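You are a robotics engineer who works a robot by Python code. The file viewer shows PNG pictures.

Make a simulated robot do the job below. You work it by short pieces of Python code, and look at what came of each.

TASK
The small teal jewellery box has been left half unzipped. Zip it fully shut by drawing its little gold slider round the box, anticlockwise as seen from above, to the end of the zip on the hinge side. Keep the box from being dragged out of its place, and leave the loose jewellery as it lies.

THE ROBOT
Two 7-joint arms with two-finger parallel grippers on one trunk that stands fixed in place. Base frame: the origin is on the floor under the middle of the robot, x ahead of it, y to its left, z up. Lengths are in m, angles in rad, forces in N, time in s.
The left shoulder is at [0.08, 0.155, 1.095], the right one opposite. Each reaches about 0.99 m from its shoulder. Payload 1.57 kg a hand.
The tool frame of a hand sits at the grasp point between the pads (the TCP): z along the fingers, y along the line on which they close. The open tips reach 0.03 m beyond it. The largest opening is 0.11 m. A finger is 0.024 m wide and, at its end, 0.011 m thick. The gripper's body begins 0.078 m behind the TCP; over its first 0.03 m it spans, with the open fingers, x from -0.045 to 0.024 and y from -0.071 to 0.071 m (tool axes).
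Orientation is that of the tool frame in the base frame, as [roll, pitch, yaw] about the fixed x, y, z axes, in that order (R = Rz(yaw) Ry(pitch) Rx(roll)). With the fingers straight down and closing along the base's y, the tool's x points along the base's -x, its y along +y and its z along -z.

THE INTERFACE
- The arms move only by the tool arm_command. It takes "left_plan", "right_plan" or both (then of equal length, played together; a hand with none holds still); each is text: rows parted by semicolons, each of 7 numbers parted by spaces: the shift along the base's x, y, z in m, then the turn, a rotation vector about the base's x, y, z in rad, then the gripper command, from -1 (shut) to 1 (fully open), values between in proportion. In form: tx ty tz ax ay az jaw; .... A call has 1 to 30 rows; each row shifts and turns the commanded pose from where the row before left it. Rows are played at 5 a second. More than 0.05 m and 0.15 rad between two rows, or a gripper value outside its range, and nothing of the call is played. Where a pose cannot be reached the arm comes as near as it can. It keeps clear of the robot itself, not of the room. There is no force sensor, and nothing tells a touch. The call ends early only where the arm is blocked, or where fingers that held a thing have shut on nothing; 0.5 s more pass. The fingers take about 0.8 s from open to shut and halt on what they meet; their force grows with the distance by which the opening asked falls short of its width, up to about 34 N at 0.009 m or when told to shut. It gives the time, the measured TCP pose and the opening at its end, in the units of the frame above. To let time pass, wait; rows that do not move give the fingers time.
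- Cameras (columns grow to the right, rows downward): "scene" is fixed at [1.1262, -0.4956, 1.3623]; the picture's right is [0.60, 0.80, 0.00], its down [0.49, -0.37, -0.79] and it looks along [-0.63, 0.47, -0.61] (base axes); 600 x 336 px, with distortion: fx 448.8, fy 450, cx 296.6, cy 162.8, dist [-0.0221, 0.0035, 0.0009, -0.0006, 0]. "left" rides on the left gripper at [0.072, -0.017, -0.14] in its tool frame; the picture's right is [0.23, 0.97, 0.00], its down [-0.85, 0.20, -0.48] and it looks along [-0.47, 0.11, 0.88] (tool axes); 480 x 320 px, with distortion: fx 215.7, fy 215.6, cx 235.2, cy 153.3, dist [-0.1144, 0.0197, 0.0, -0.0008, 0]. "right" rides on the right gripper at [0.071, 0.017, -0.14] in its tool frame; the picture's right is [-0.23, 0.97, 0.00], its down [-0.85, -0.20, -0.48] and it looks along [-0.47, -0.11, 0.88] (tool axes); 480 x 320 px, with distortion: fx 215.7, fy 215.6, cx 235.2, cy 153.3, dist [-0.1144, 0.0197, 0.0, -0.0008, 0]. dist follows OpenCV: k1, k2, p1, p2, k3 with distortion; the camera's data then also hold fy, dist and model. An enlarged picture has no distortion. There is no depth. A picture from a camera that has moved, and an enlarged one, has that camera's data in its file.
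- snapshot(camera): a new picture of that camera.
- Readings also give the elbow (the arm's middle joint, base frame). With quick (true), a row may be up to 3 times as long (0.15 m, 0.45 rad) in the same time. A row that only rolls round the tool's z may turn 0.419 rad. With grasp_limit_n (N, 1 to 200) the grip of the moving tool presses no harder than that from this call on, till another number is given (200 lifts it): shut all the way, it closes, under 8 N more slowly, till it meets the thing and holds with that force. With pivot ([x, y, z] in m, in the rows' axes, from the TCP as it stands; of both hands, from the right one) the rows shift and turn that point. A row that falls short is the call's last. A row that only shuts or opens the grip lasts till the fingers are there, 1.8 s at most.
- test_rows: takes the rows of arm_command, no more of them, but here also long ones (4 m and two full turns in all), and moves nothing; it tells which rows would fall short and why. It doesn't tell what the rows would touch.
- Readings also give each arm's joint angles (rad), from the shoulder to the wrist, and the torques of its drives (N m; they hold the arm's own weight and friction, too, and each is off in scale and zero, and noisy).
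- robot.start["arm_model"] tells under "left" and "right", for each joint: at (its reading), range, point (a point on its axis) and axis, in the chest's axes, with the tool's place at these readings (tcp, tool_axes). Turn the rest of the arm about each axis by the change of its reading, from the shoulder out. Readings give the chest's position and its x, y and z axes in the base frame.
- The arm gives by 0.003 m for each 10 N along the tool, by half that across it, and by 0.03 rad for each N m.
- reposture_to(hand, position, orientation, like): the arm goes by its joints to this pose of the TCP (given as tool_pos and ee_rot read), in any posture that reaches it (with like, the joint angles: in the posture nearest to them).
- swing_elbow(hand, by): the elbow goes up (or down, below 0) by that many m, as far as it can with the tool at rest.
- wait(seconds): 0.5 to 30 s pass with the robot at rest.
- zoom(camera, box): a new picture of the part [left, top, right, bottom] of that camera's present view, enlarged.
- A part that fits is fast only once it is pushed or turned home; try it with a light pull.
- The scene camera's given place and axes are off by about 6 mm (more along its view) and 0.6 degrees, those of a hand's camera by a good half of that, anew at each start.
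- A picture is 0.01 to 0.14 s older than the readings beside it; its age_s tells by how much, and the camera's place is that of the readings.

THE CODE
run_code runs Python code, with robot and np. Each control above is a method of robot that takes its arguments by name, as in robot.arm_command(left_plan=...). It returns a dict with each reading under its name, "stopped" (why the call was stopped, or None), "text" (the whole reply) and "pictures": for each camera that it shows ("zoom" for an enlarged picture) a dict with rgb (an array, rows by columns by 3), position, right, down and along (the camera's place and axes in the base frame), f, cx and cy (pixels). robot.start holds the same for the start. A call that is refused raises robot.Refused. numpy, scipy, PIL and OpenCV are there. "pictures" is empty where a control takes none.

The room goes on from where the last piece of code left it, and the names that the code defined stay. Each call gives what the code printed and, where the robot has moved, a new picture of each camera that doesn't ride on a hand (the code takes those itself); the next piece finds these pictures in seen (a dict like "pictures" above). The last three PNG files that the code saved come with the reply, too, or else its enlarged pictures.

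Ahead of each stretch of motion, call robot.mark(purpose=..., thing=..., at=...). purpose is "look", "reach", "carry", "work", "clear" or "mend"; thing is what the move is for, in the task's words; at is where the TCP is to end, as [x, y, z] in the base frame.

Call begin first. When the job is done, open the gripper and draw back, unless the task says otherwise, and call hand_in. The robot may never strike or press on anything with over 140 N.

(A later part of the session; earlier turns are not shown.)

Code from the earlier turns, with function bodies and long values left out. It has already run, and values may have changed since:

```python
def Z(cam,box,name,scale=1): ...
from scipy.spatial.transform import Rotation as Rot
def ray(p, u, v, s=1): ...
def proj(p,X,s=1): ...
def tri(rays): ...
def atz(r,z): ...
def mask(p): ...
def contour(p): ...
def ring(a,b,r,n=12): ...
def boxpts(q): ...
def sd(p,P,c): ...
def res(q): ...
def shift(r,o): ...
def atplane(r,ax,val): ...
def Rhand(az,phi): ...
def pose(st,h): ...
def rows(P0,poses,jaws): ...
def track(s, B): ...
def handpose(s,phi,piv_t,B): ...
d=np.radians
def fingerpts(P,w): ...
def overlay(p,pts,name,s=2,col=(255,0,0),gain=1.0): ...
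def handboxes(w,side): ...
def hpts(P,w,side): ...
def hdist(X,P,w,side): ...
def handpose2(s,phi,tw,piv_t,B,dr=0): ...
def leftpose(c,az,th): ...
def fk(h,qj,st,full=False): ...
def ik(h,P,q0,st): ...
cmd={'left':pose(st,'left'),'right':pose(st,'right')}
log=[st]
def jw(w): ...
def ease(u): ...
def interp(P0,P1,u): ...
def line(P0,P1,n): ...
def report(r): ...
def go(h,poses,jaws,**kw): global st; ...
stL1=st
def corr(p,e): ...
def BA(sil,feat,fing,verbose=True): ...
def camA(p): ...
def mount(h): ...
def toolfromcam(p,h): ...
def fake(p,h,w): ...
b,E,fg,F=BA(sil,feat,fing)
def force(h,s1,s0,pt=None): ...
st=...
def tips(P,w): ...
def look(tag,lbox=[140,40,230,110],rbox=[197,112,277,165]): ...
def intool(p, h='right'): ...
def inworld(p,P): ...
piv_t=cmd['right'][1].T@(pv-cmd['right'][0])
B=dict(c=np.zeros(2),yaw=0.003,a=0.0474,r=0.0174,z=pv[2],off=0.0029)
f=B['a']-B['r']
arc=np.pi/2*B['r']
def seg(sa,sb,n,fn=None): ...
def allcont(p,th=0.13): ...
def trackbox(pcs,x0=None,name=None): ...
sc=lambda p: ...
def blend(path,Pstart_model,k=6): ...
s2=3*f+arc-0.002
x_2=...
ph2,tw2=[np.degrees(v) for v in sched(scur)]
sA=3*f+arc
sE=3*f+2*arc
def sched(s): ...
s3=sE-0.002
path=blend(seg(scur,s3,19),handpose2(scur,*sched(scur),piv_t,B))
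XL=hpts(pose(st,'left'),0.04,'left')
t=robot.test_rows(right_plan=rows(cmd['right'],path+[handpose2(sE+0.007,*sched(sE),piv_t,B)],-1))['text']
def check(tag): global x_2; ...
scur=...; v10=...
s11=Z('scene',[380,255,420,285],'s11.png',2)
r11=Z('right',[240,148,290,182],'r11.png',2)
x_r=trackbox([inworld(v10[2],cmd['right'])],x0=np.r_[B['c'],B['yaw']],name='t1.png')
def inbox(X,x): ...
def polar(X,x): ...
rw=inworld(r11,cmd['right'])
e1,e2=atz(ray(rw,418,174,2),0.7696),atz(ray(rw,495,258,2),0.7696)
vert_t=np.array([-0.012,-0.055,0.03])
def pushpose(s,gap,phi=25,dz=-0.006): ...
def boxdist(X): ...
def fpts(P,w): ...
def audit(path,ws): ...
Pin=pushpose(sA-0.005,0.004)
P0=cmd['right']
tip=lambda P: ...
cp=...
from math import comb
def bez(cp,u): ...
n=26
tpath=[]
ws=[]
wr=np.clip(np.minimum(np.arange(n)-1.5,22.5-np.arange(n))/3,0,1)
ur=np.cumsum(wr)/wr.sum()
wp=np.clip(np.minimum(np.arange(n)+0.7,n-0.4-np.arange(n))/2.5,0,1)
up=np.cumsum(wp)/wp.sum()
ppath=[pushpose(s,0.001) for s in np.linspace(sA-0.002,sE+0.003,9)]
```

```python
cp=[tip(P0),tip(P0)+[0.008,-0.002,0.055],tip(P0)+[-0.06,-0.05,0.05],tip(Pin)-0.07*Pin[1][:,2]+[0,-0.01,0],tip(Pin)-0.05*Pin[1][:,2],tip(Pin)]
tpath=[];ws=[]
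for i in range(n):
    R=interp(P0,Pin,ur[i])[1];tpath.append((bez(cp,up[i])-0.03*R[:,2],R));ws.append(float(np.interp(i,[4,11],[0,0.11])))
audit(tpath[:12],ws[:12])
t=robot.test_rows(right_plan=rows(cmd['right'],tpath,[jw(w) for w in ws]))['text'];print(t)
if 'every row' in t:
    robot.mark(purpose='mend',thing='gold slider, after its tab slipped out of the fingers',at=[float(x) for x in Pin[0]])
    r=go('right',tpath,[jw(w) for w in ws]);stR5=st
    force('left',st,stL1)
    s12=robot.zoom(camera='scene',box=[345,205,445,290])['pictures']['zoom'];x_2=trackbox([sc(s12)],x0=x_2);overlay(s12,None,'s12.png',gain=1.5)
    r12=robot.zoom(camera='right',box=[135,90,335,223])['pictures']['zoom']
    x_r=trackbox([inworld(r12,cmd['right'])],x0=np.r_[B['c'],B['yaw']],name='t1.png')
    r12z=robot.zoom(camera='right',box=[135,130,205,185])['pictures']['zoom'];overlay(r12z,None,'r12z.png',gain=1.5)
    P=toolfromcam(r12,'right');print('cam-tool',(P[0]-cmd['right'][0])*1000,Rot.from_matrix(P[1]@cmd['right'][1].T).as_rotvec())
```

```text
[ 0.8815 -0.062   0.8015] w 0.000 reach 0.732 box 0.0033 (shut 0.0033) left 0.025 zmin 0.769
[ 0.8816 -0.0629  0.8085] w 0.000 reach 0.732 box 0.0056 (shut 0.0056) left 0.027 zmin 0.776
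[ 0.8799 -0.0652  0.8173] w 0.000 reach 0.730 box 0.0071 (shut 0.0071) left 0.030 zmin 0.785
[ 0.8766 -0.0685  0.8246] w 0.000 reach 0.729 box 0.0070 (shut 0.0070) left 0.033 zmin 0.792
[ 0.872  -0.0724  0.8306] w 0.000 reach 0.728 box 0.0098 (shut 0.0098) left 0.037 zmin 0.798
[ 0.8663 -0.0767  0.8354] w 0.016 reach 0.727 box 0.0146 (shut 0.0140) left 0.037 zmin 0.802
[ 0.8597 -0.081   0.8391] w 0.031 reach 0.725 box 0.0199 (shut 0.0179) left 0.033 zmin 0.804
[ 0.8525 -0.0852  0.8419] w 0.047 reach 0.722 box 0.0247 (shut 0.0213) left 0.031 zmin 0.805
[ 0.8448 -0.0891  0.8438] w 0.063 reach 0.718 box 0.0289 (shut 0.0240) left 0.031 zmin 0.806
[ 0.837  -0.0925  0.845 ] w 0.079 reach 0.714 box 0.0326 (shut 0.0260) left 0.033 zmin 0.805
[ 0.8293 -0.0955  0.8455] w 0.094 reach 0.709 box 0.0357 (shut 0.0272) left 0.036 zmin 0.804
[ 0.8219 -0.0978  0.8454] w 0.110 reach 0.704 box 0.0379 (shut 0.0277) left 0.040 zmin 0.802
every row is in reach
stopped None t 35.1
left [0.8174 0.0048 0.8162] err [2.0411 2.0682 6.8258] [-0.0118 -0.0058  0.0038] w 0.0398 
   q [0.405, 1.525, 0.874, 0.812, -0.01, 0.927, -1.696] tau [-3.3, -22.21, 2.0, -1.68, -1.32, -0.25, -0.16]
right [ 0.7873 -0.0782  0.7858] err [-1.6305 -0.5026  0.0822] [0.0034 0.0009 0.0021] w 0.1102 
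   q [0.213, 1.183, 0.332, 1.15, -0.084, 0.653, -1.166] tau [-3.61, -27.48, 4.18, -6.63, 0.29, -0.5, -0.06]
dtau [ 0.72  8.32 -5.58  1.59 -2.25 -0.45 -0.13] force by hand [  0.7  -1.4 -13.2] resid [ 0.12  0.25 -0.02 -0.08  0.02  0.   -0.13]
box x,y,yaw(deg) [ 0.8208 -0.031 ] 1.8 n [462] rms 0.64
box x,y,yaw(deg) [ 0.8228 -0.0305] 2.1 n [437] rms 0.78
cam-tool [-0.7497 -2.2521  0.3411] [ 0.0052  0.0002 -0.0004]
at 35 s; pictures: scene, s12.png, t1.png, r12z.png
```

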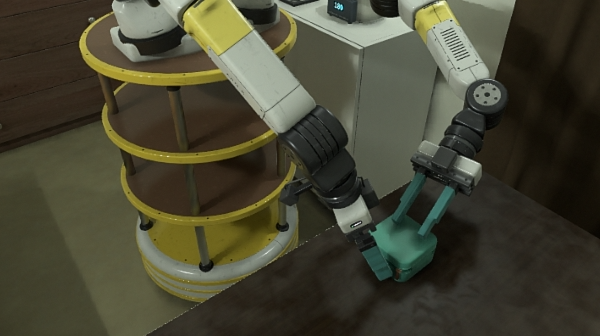

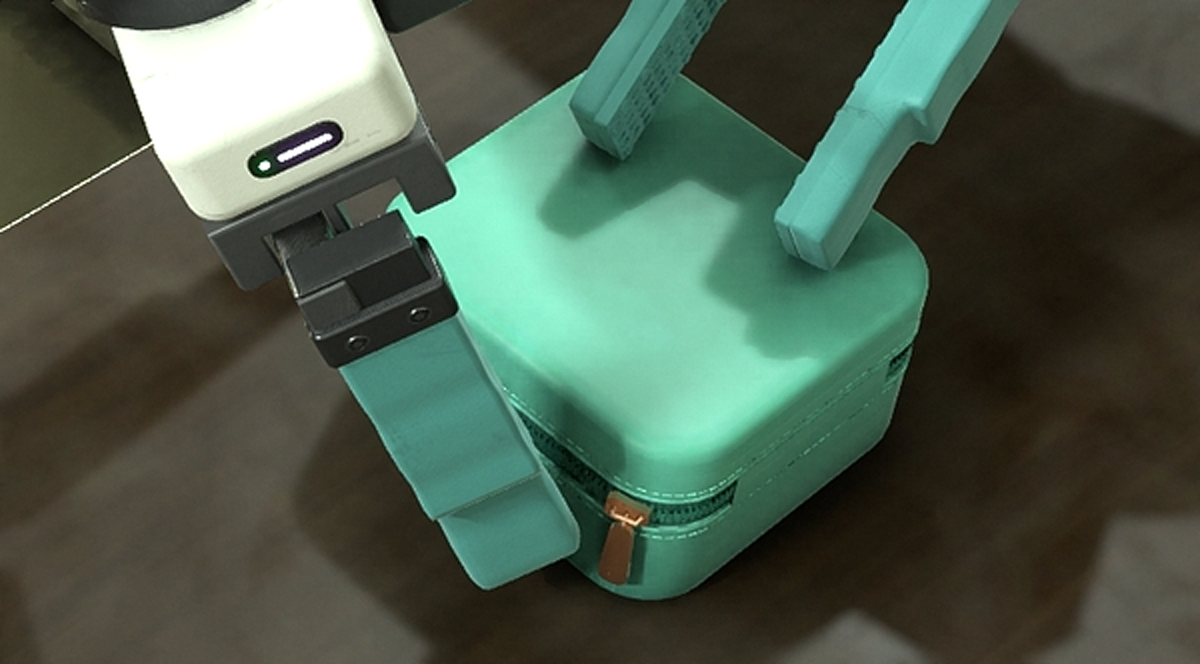

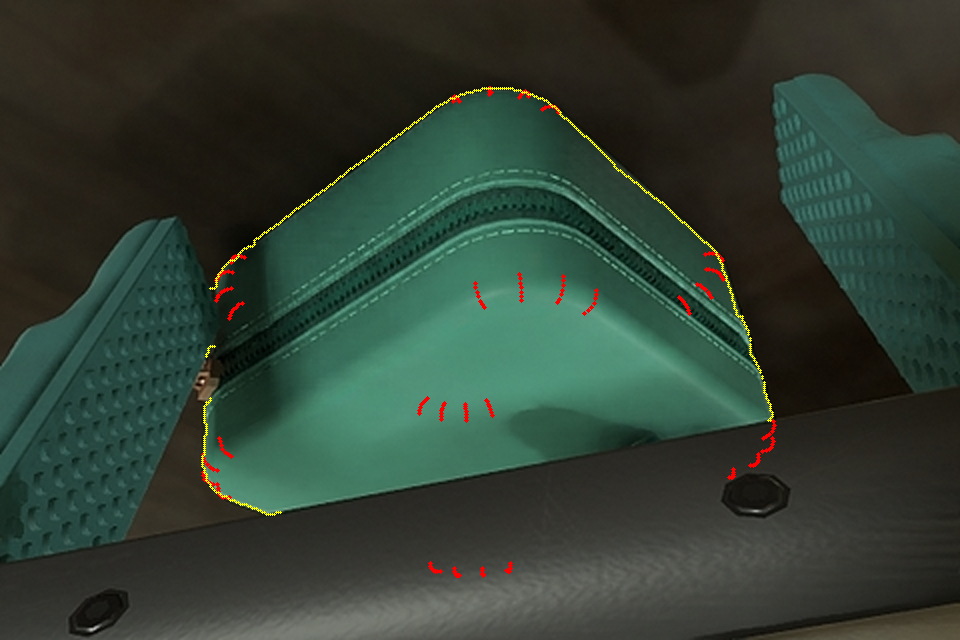

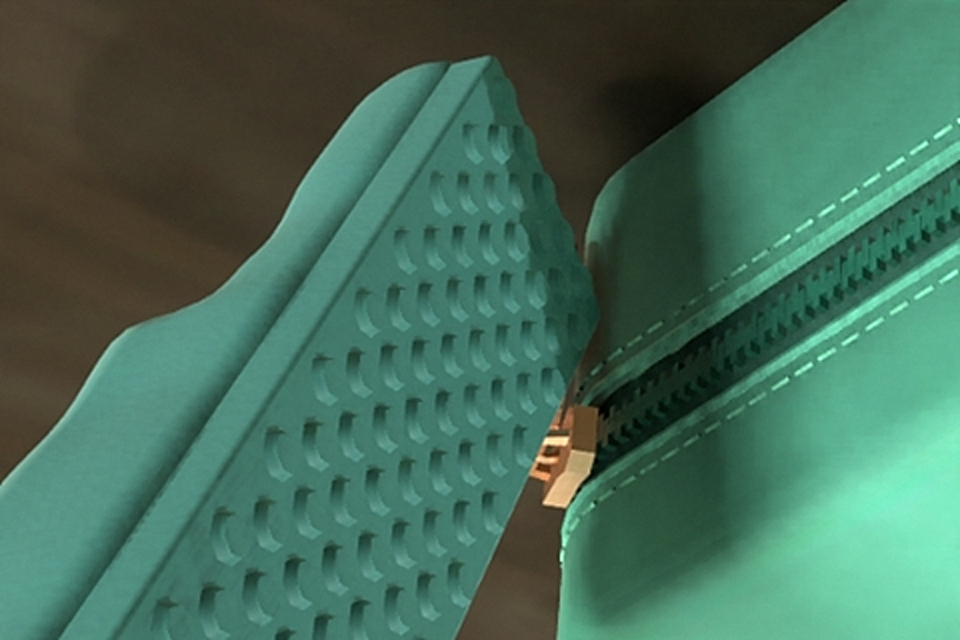

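```python
B['c']=np.array([0.8224,-0.0307]);B['yaw']=0.031
def pushpose(s,gap,phi=25,dz=-0.006):
    p,az=track(s,B);n=np.array([np.cos(az),np.sin(az),0])
    bh=np.interp(s,[sA+0.006,sE-0.002],[63,83])
    R=Rhand(d(180+bh),d(phi))
    return p+gap*n+[0,0,dz]-R@vert_t,R
path=[pushpose(sA+ds/1000,g/1000) for ds,g in[(-4.2,3),(-2.5,1.5),(-0.5,1.1),(1.5,1),(3.5,1),(5.5,1),(7,1)]]
robot.mark(purpose='work',thing='gold slider, round the last corner to the end of the zip',at=[float(x) for x in pushpose(sE,0.001)[0]])
r=go('right',path,1);scur=sA+0.007
def check(tag):
    global x_2,x_r
    force('left',st,stL1)
    s_=robot.zoom(camera='scene',box=[355,205,445,290])['pictures']['zoom'];x_2=trackbox([sc(s_)],x0=x_2)
    s2_=robot.zoom(camera='scene',box=[380,250,430,285])['pictures']['zoom'];overlay(s2_,None,f's{tag}.png',gain=1.6)
    r_=robot.zoom(camera='right',box=[135,90,335,223])['pictures']['zoom']
    x_r=trackbox([inworld(r_,cmd['right'])],x0=x_r,name='t1.png')
    rz=robot.zoom(camera='right',box=[145,130,215,185])['pictures']['zoom'];overlay(rz,None,f'r{tag}.png',gain=1.5)
    P=toolfromcam(r_,'right');print('cam-tool',(P[0]-cmd['right'][0])*1000,Rot.from_matrix(P[1]@cmd['right'][1].T).as_rotvec())
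    return s2_,r_,rz
v13=check('13')
```

```text
stopped None t 37.4
left [0.8174 0.0049 0.8162] err [2.0411 2.1682 6.8258] [-0.0118 -0.0058  0.0038] w 0.0398 
   q [0.405, 1.525, 0.874, 0.812, -0.01, 0.927, -1.695] tau [-2.64, -22.06, 2.27, -2.38, -1.27, -0.2, -0.04]
right [ 0.8005 -0.0732  0.7844] err [-0.7801  0.3514 -1.3178] [ 0.0034  0.0009 -0.0009] w 0.1102 
   q [0.195, 1.22, 0.333, 1.066, -0.089, 0.705, -1.173] tau [-4.76, -27.24, 4.19, -7.17, 0.4, -0.47, -0.11]
dtau [ 1.38  8.47 -5.31  0.89 -2.2  -0.4  -0.01] force by hand [  0.5  -0.6 -12.5] resid [ 0.26  0.96  0.17 -0.48  0.04  0.02 -0.01]
box x,y,yaw(deg) [ 0.8209 -0.031 ] 1.87 n [463] rms 0.61
box x,y,yaw(deg) [ 0.8232 -0.0301] 2.35 n [492] rms 0.95
cam-tool [-0.4489 -2.9796 -0.0461] [ 0.0033  0.0015 -0.0028]
at 37 s; pictures: scene, s13.png, t1.png, r13.png
```

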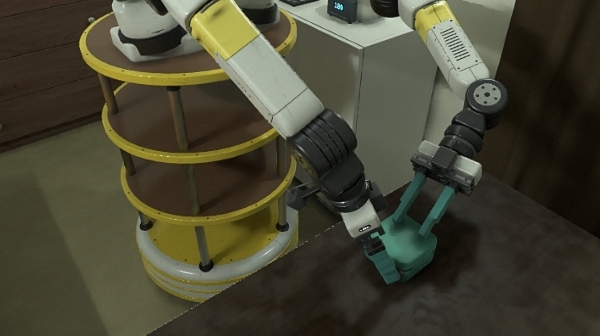

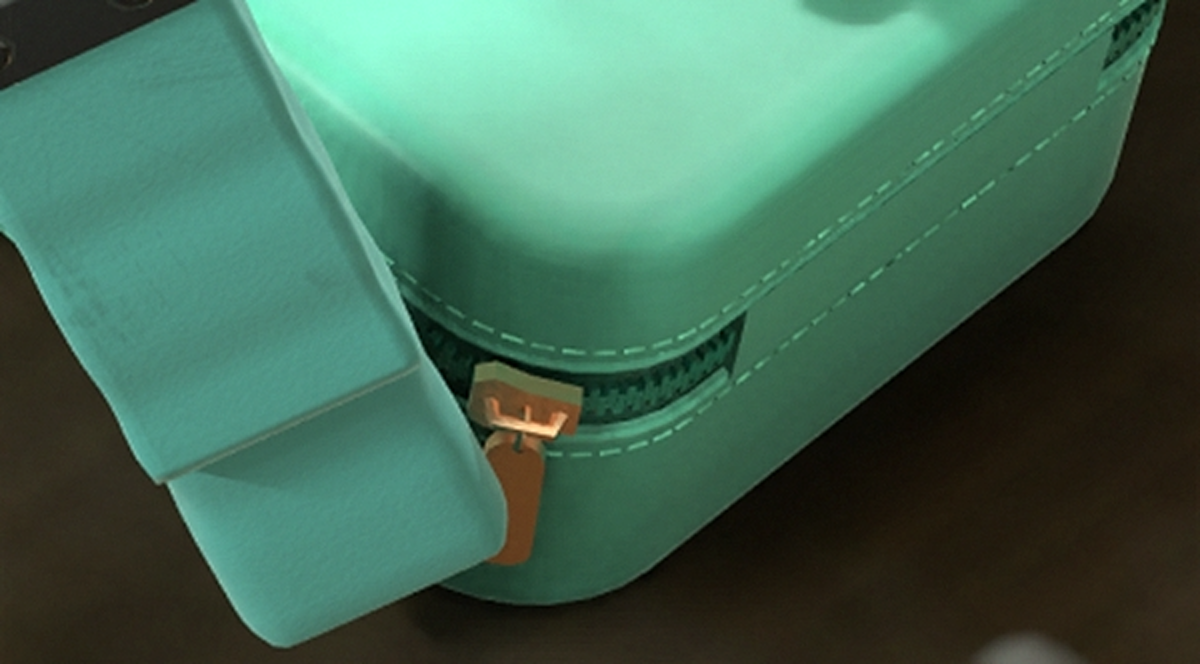

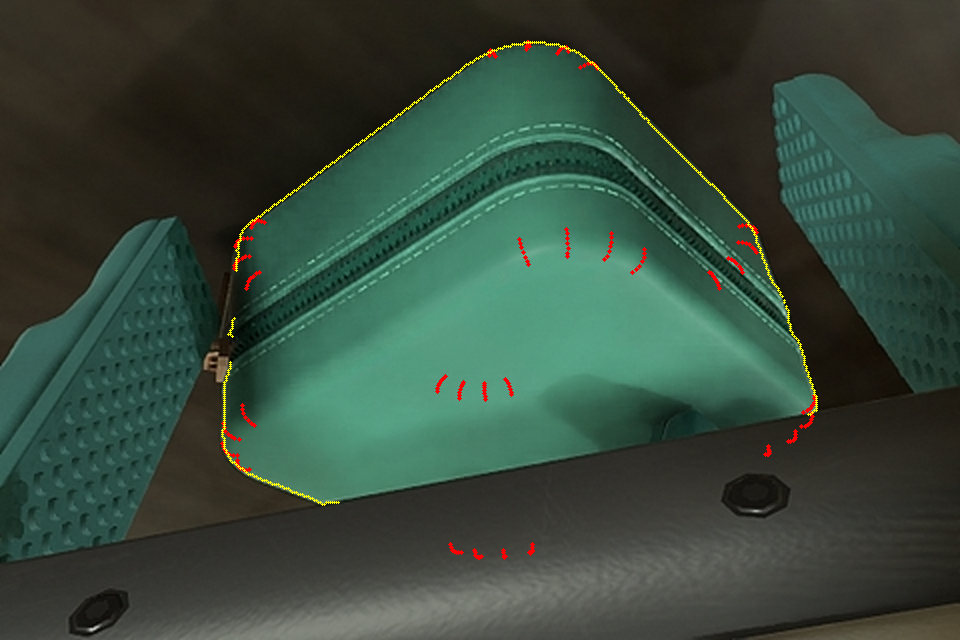

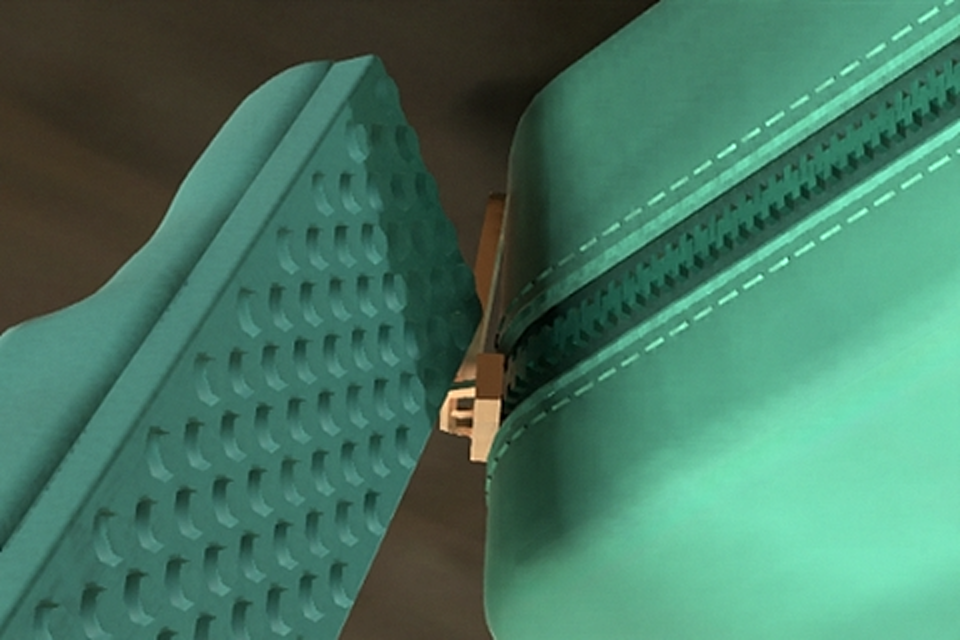

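```python
print('slider',polar(atz(ray(sc(v13[0]),522,428,2),0.769),x_2))
path=[pushpose(sA+ds/1000,g/1000) for ds,g in[(7.3,0.0),(9,-0.1),(11,-0.1),(13,0),(15,0.1),(17,0.2),(19,0.3),(20.5,0.3)]]
r=go('right',path,1);scur=sA+0.0205
v14=check('14')
```

```text
slider beta 33.2  off 3.11 mm z 0.7690
stopped None t 39.4
left [0.8174 0.0049 0.8162] err [2.0411 2.1682 6.8258] [-0.0118 -0.0058  0.0038] w 0.0398 
   q [0.405, 1.525, 0.874, 0.812, -0.01, 0.927, -1.695] tau [-3.33, -23.33, 2.88, -1.32, -1.44, -0.24, -0.01]
right [ 0.8105 -0.0773  0.7858] err [-0.6755  0.3236  0.0822] [0.0025 0.0037 0.0012] w 0.1102 
   q [0.194, 1.337, 0.396, 0.801, -0.133, 0.963, -1.407] tau [-4.71, -28.96, 4.31, -6.95, 0.56, -0.42, -0.19]
dtau [ 0.69  7.2  -4.7   1.95 -2.37 -0.44  0.02] force by hand [  0.6  -1.1 -12.9] resid [-0.1  -0.62  0.8   0.38 -0.12 -0.02  0.02]
box x,y,yaw(deg) [ 0.821 -0.031] 1.98 n [465] rms 0.55
box x,y,yaw(deg) [ 0.8219 -0.0308] 2.25 n [550] rms 0.77
cam-tool [-0.0305 -1.7432 -0.4548] [ 0.0011  0.0024 -0.0015]
at 39 s; pictures: scene, s14.png, t1.png, r14.png
```

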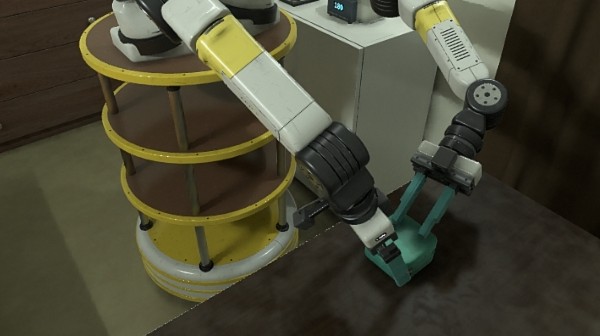

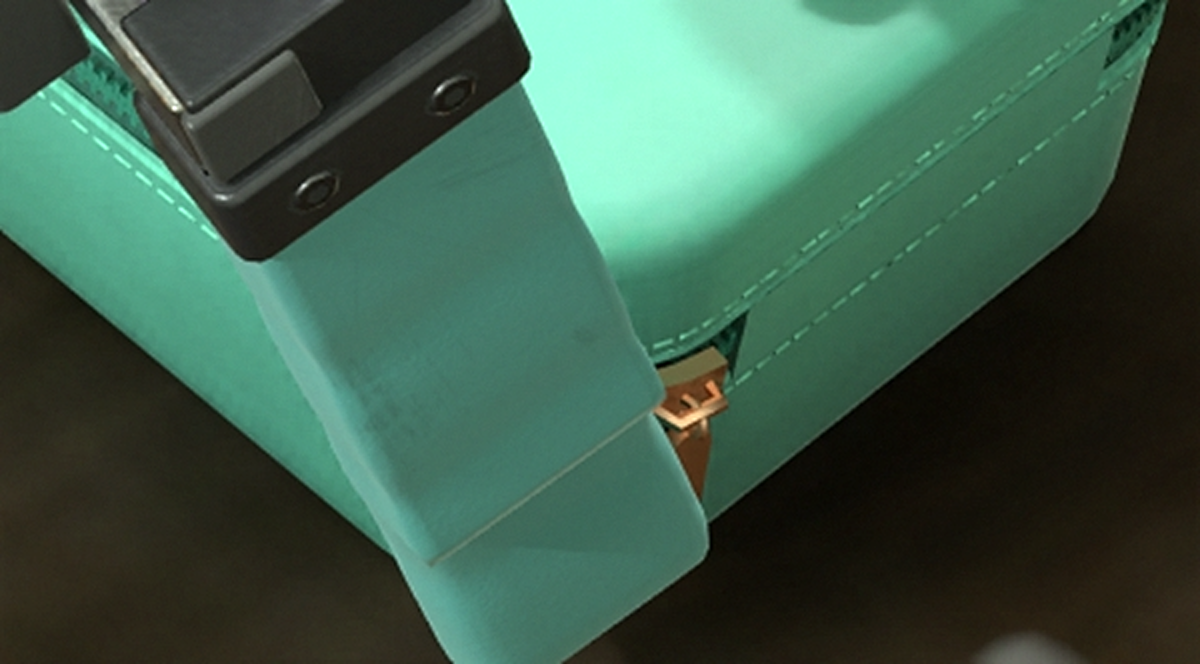

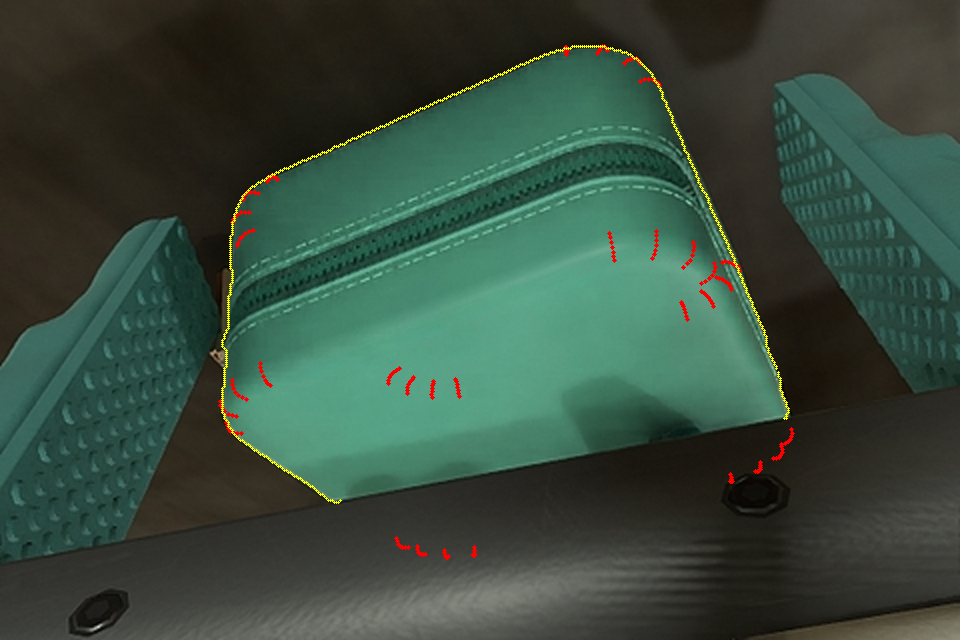

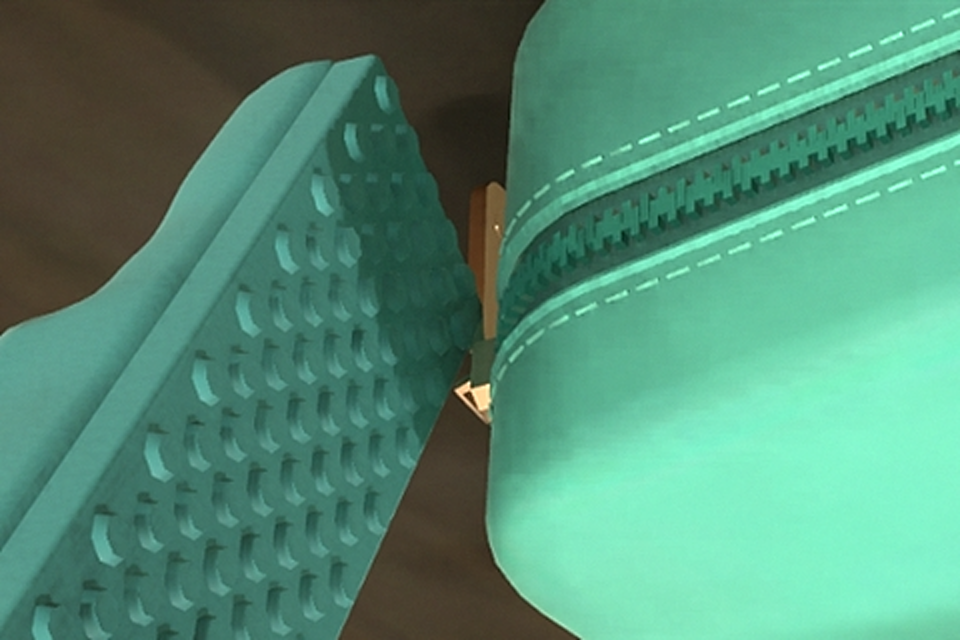

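```python
print('slider',polar(atz(ray(sc(v14[0]),702,415,2),0.769),x_2),'arc',arc)
path=[pushpose(sA+ds/1000,g/1000) for ds,g in[(21.7,0),(23.4,-0.1),(25.1,-0.1),(26.6,-0.1),(27.5,-0.1)]]
r=go('right',path,1);scur=sA+0.0275
v15=check('15')
```

```text
slider beta 78.6  off 2.95 mm z 0.7690 arc 0.027331856086231197
stopped None t 40.6
left [0.8175 0.005  0.8162] err [2.1411 2.2682 6.8258] [-0.0118 -0.0058  0.0028] w 0.0398 
   q [0.407, 1.525, 0.874, 0.813, -0.01, 0.927, -1.696] tau [-3.64, -22.49, 2.2, -0.97, -1.34, -0.2, -0.04]
right [ 0.8138 -0.0755  0.7849] err [ 0.6587  0.2273 -0.8178] [ 0.0005  0.0069 -0.0018] w 0.1102 
   q [0.176, 1.391, 0.41, 0.675, -0.143, 1.07, -1.487] tau [-6.46, -28.45, 4.54, -6.04, 1.02, 0.01, -0.22]
dtau [ 0.38  8.04 -5.38  2.3  -2.27 -0.4  -0.01] force by hand [  0.6  -2.  -13.4] resid [ 0.18 -0.28  0.13  0.36 -0.02 -0.02 -0.01]
box x,y,yaw(deg) [ 0.8214 -0.0293] 3.72 n [473] rms 0.55
box x,y,yaw(deg) [ 0.8211 -0.0285] 4.44 n [536] rms 0.64
cam-tool [ 1.6292 -2.0054 -0.3561] [-0.0012  0.0039 -0.0038]
at 41 s; pictures: scene, s15.png, t1.png, r15.png
```

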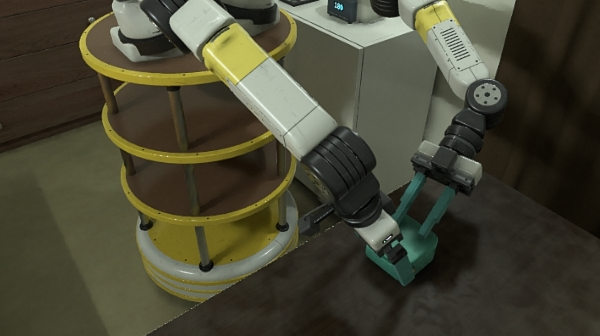

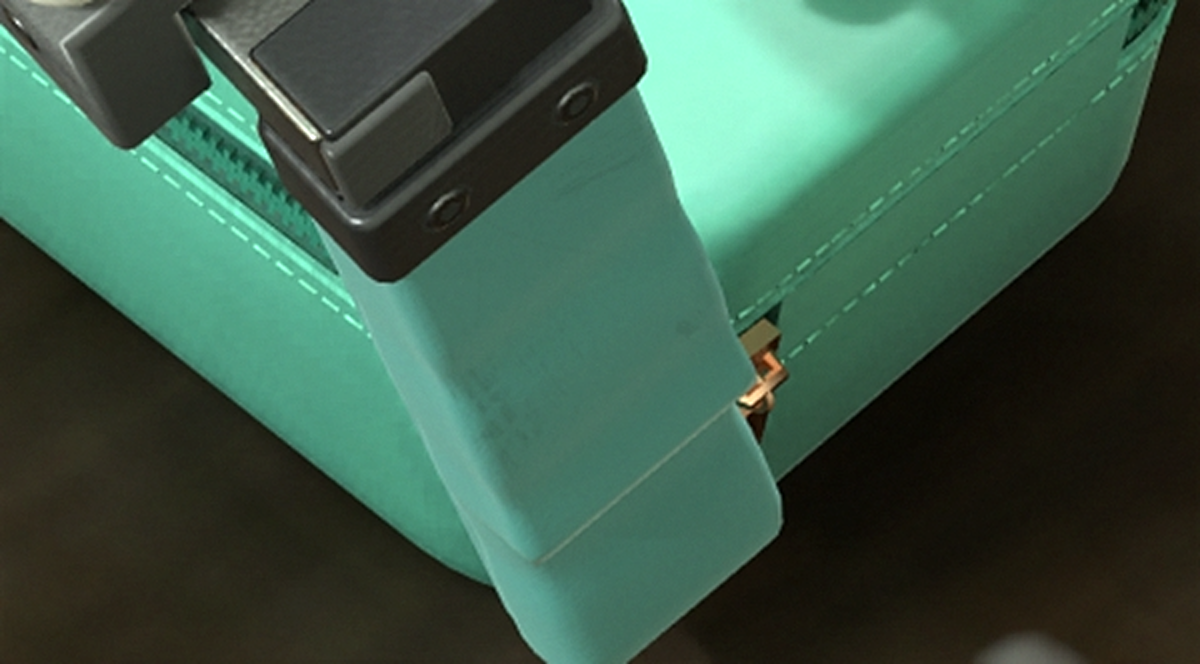

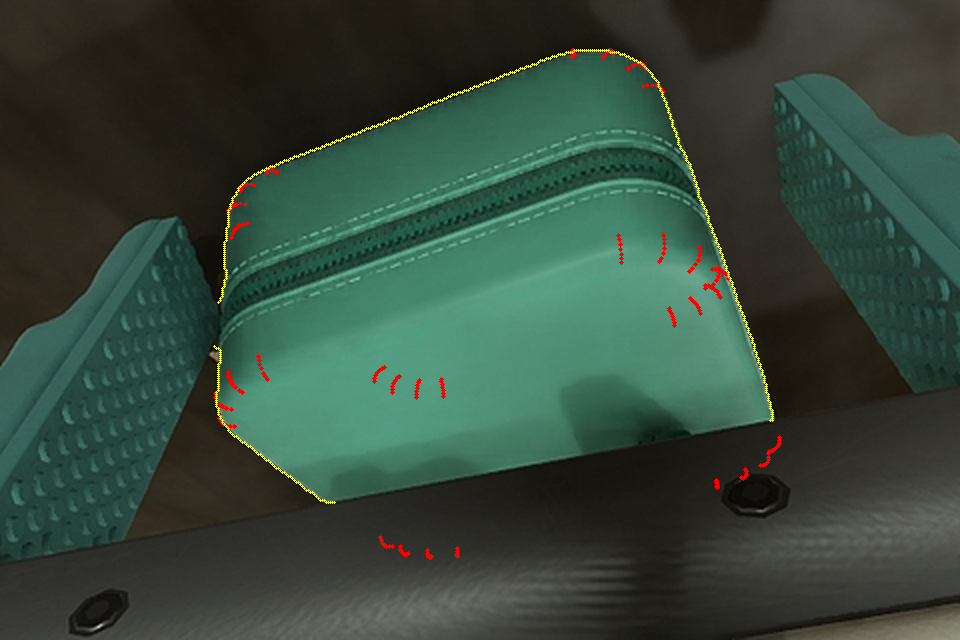

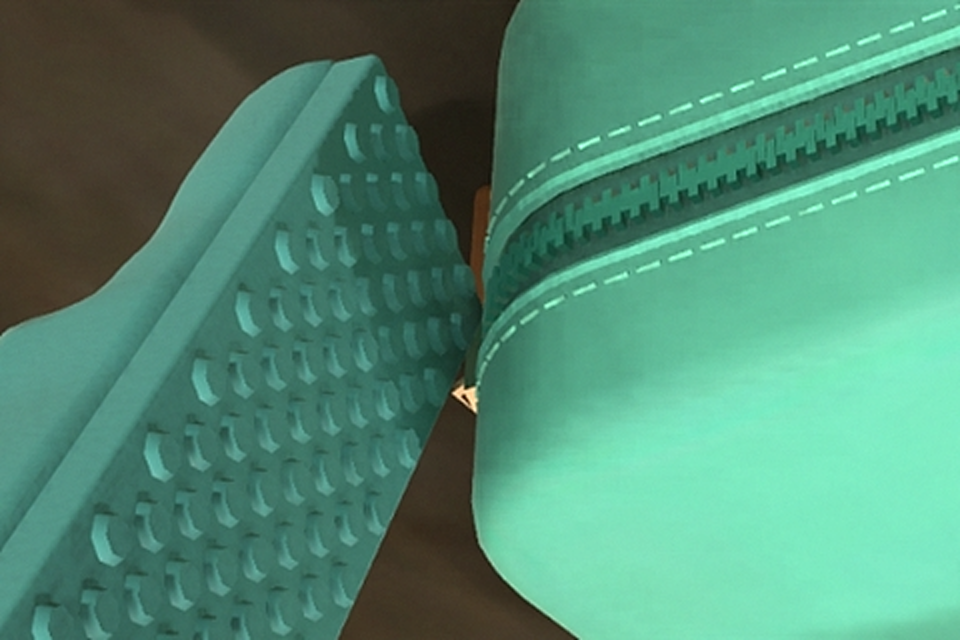

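```python
force('right',st,stR5,vert_t);force('right',log[-2],stR5,vert_t);force('right',log[-3],stR5,vert_t)
s16=robot.zoom(camera='scene',box=[402,262,420,276])['pictures']['zoom'];overlay(s16,None,'s16.png',gain=2)
X=atz(ray(sc(v15[0]),766,390,2),0.769);print(polar(X,x_2),inbox(X,x_2))
def onwall(p,u,v,off=0):
    o,dd=ray(sc(p),u,v,2);Rz=Rot.from_euler('z',-x_2[2]);return atplane((inbox(o,x_2),Rz.apply(dd)),0,b[3]+off)
print('strip',onwall(v15[0],781,303),'other',onwall(v15[0],1128,14),onwall(v15[0],1123,48),'slider front',onwall(v15[0],780,333,0.0022))
l16=robot.zoom(camera='left',box=[255,75,345,150])['pictures']['zoom'];overlay(l16,None,'l16.png',gain=1.5)
```

```text
dtau [-2.85 -0.97  0.36  0.59  0.73  0.51 -0.16] force by hand [-2.1  2.3  2.4] resid [-0.66 -0.28 -1.14 -0.    0.08 -0.    0.03]
dtau [-1.1  -1.48  0.13 -0.32  0.27  0.08 -0.13] force by hand [-0.8  0.5  2.3] resid [-0.42 -0.15 -0.63 -0.02  0.01 -0.   -0.05]
dtau [-1.15  0.24  0.01 -0.54  0.11  0.03 -0.05] force by hand [0.1 0.7 0.1] resid [-0.6   0.25 -0.41 -0.6   0.01  0.04 -0.01]
beta 87.5  off 2.95 mm z 0.7690 [ 0.0503 -0.0309  0.769 ]
strip [ 0.0472 -0.026   0.7738] other [0.0472 0.0248 0.773 ] [0.0472 0.0258 0.7677] slider front [ 0.0494 -0.0292  0.7744]
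at 41 s; pictures: s16.png, l16.png
```

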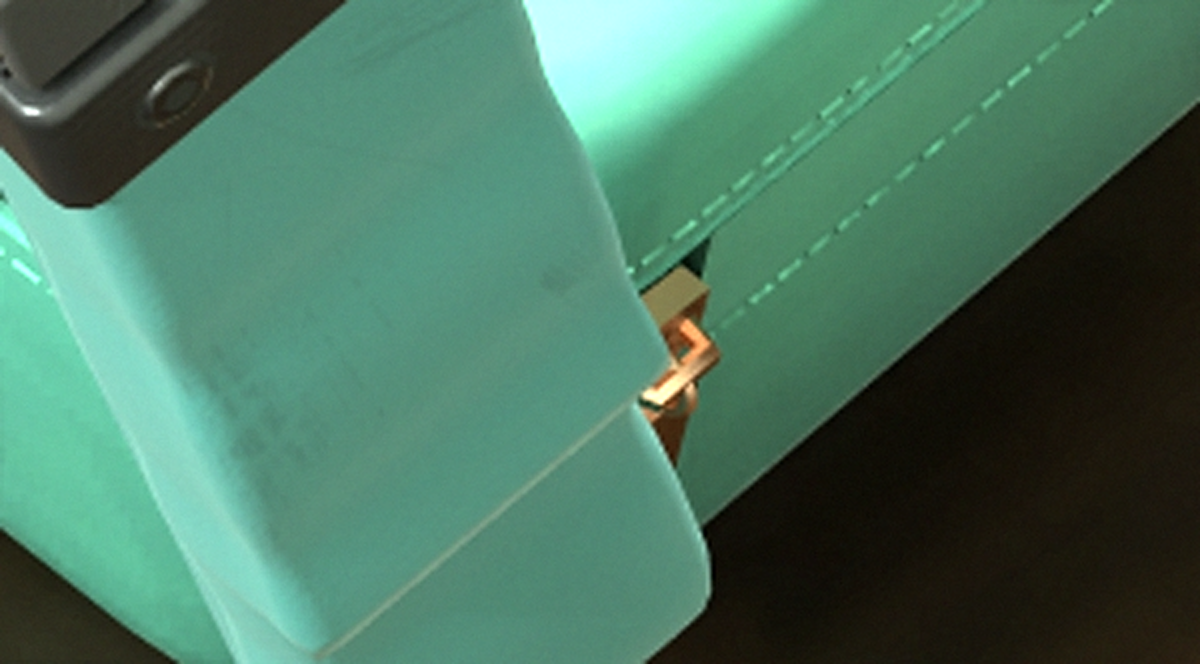

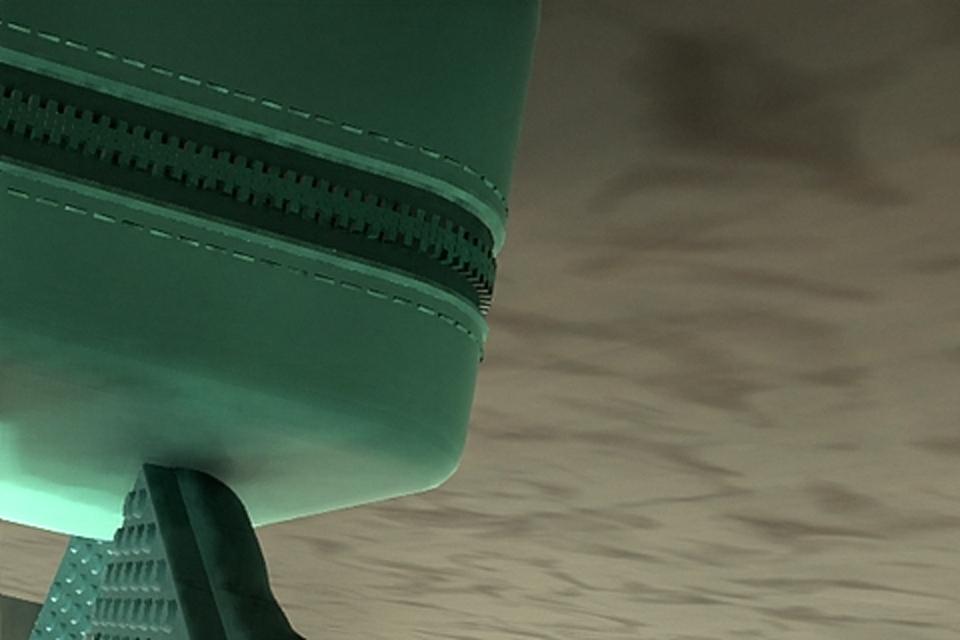

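```python
B['c']=B['c']+[0.0003,0.0017];B['yaw']=d(3.7)
def pushpose2(s,gap,bh=86,phi=26,dz=-0.006):
    p,az=track(s,B);n=np.array([np.cos(az),np.sin(az),0]);R=Rhand(d(180+bh),d(phi))
    return p+gap*n+[0,0,dz]-R@vert_t,R
path=[pushpose2(sA+0.0244,0.0002,85),pushpose2(sA+0.0251,0.0004),pushpose2(sA+0.0258,0.0005)]
print(cmd['right'][0]+cmd['right'][1]@vert_t,[P[0]+P[1]@vert_t for P in path]);audit(path,[0.11]*3)
t=robot.test_rows(right_plan=rows(cmd['right'],path,1))['text'];print(t)
if 'every row' in t:
    r=go('right',path,1)
    force('right',st,stR5,vert_t)
    v17=check('17')
    s18=robot.zoom(camera='scene',box=[402,262,420,276])['pictures']['zoom'];overlay(s18,None,'s18.png',gain=2)
```

```text
[ 0.8706 -0.0591  0.7636] [array([ 0.8721, -0.0588,  0.7636]), array([ 0.8723, -0.0581,  0.7636]), array([ 0.8725, -0.0574,  0.7636])]
[ 0.8152 -0.0779  0.7853] w 0.110 reach 0.732 box 0.0002 (shut -0.0244) left 0.046 zmin 0.753
[ 0.8158 -0.0782  0.7853] w 0.110 reach 0.735 box 0.0004 (shut -0.0240) left 0.047 zmin 0.753
[ 0.8159 -0.0775  0.7853] w 0.110 reach 0.735 box 0.0005 (shut -0.0247) left 0.046 zmin 0.753
every row is in reach
stopped None t 41.5
left [0.8176 0.005  0.8162] err [2.2411 2.2682 6.8258] [-0.0118 -0.0058  0.0028] w 0.0398 
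   q [0.407, 1.525, 0.874, 0.813, -0.01, 0.927, -1.696] tau [-3.77, -22.69, 2.23, -1.05, -1.3, -0.33, -0.12]
right [ 0.817  -0.0773  0.7851] err [ 1.0672  0.1632 -0.2034] [ 0.0036  0.0057 -0.0035] w 0.1102 
   q [0.171, 1.435, 0.428, 0.579, -0.141, 1.143, -1.55] tau [-6.19, -29.46, 4.22, -7.48, 1.09, -0.08, -0.19]
dtau [-2.58 -1.98  0.04 -0.85  0.8   0.42 -0.13] force by hand [-2.1  1.4  4.1] resid [-0.9   0.21 -1.42 -0.63  0.11  0.03  0.06]
dtau [ 0.25  7.84 -5.35  2.22 -2.23 -0.53 -0.09] force by hand [  1.1  -2.2 -13.5] resid [ 0.13 -0.4   0.06  0.4  -0.02 -0.02 -0.09]
box x,y,yaw(deg) [ 0.8218 -0.0283] 4.77 n [451] rms 0.55
box x,y,yaw(deg) [ 0.8213 -0.0283] 5.2 n [556] rms 0.7
cam-tool [ 0.6098 -1.224   0.7315] [ 0.0019  0.0043 -0.005 ]
at 42 s; pictures: scene, t1.png, r17.png, s18.png
```

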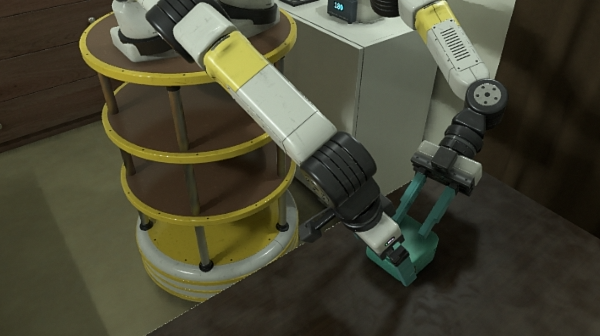

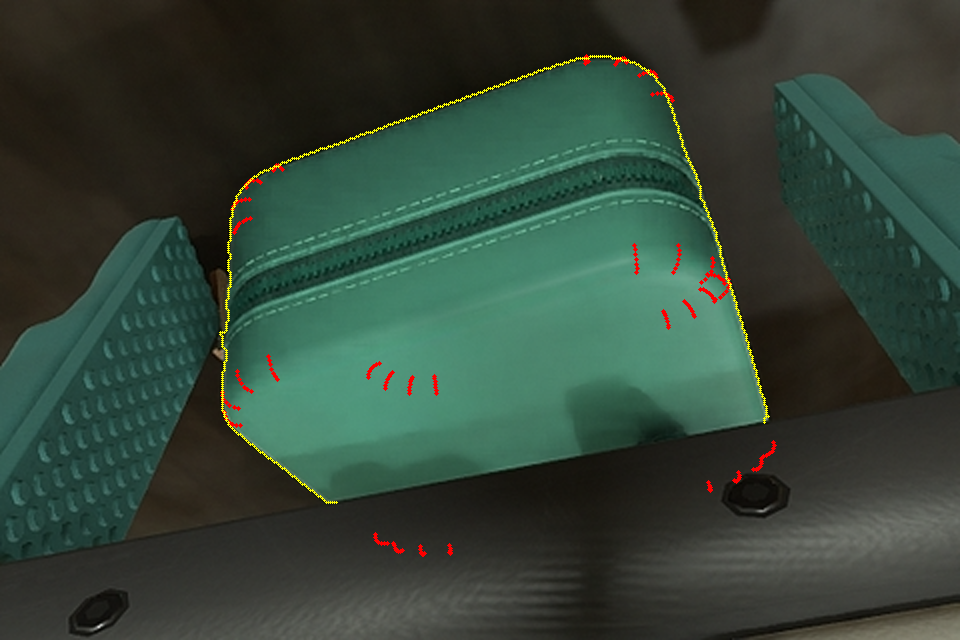

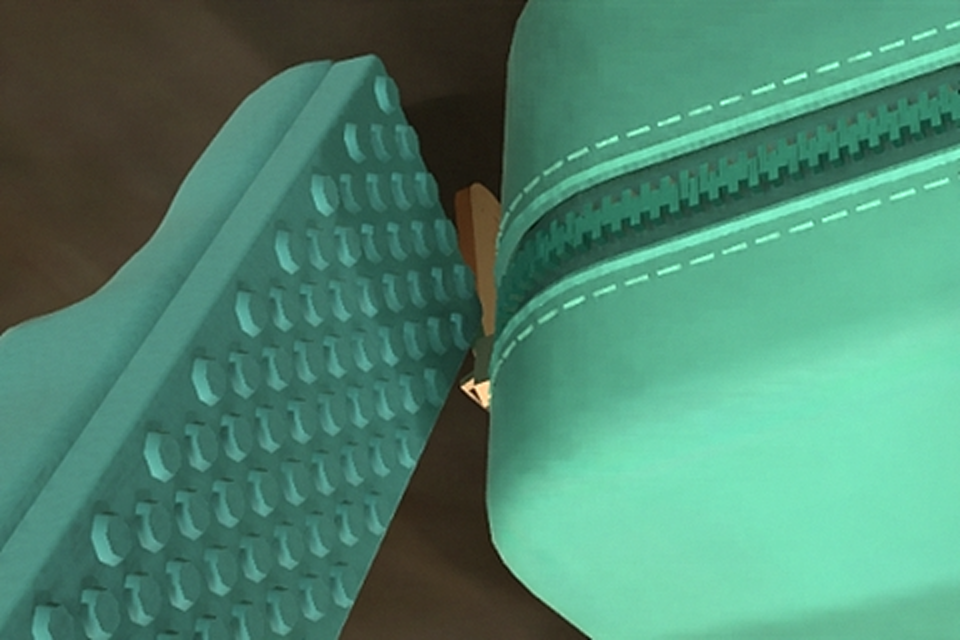

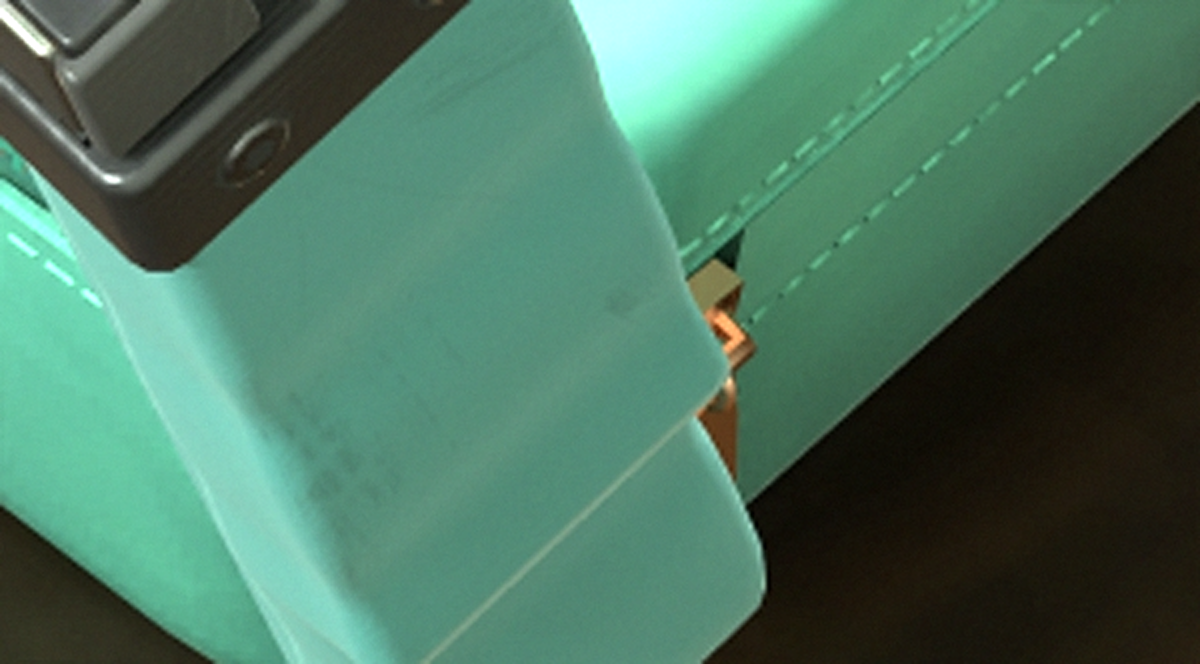

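```python
P0=cmd['right'];B['c']=B['c']+[0.0003,0.001];B['yaw']=d(4.8)
cp=[P0[0],P0[0]+[0.005,-0.03,0.012],P0[0]+[0.0,-0.06,0.06],P0[0]+[-0.08,-0.13,0.13]]
Rend=Rhand(d(255),d(20))
n=11
path=[(bez(cp,ease((i+1)/n)),interp(P0,(P0[0],Rend),ease(max(0,(i-3)/(n-4))))[1]) for i in range(n)]
audit(path,[0.11]*n)
t=robot.test_rows(right_plan=rows(cmd['right'],path,1))['text'];print(t)
if 'every row' in t:
    robot.mark(purpose='clear',thing='gold slider',at=[float(x) for x in path[-1][0]])
    r=go('right',path,1)
    s19=robot.zoom(camera='scene',box=[355,205,445,290])['pictures']['zoom'];x_2=trackbox([sc(s19)],x0=x_2);overlay(s19,None,'s19.png',gain=1.5)
    s20=robot.zoom(camera='scene',box=[390,255,430,283])['pictures']['zoom'];overlay(s20,None,'s20.png',gain=2)
```

```text
[ 0.8163 -0.0796  0.7862] w 0.110 reach 0.735 box 0.0005 (shut -0.0219) left 0.047 zmin 0.754
[ 0.817  -0.0853  0.7893] w 0.110 reach 0.736 box 0.0032 (shut -0.0161) left 0.050 zmin 0.757
[ 0.8173 -0.0941  0.7954] w 0.110 reach 0.736 box 0.0088 (shut -0.0073) left 0.055 zmin 0.763
[ 0.816  -0.1056  0.8055] w 0.110 reach 0.734 box 0.0173 (shut 0.0040) left 0.061 zmin 0.773
[ 0.8116 -0.1196  0.8199] w 0.110 reach 0.729 box 0.0313 (shut 0.0206) left 0.069 zmin 0.788
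[ 0.8029 -0.1359  0.838 ] w 0.110 reach 0.718 box 0.0539 (shut 0.0439) left 0.086 zmin 0.806
[ 0.7895 -0.1541  0.8585] w 0.110 reach 0.703 box 0.0814 (shut 0.0718) left 0.109 zmin 0.826
[ 0.7726 -0.1729  0.8792] w 0.110 reach 0.685 box 0.1097 (shut 0.1014) left 0.137 zmin 0.847
[ 0.7552 -0.19    0.8975] w 0.110 reach 0.668 box 0.1351 (shut 0.1290) left 0.162 zmin 0.865
[ 0.7414 -0.2026  0.9104] w 0.110 reach 0.655 box 0.1536 (shut 0.1496) left 0.180 zmin 0.878
[ 0.7359 -0.2075  0.9153] w 0.110 reach 0.650 box 0.1609 (shut 0.1576) left 0.187 zmin 0.883
every row is in reach
stopped None t 44.2
left [0.8173 0.0046 0.8162] err [1.9411 1.8682 6.8258] [-0.01   -0.0049  0.004 ] w 0.0398 
   q [0.403, 1.527, 0.874, 0.808, -0.01, 0.929, -1.695] tau [-2.15, -22.77, 2.18, -1.44, -1.37, -0.41, -0.03]
right [ 0.7359 -0.2057  0.9146] err [-0.0328  1.7632 -0.7034] [-0.0014  0.0029 -0.0015] w 0.1102 
   q [0.394, 0.906, 0.375, 1.251, -0.127, 0.962, -1.408] tau [-2.67, -24.72, 4.4, -7.7, 0.45, -0.25, -0.11]
box x,y,yaw(deg) [ 0.8216 -0.0281] 4.6 n [644] rms 0.56
at 44 s; pictures: scene, s19.png, s20.png
```

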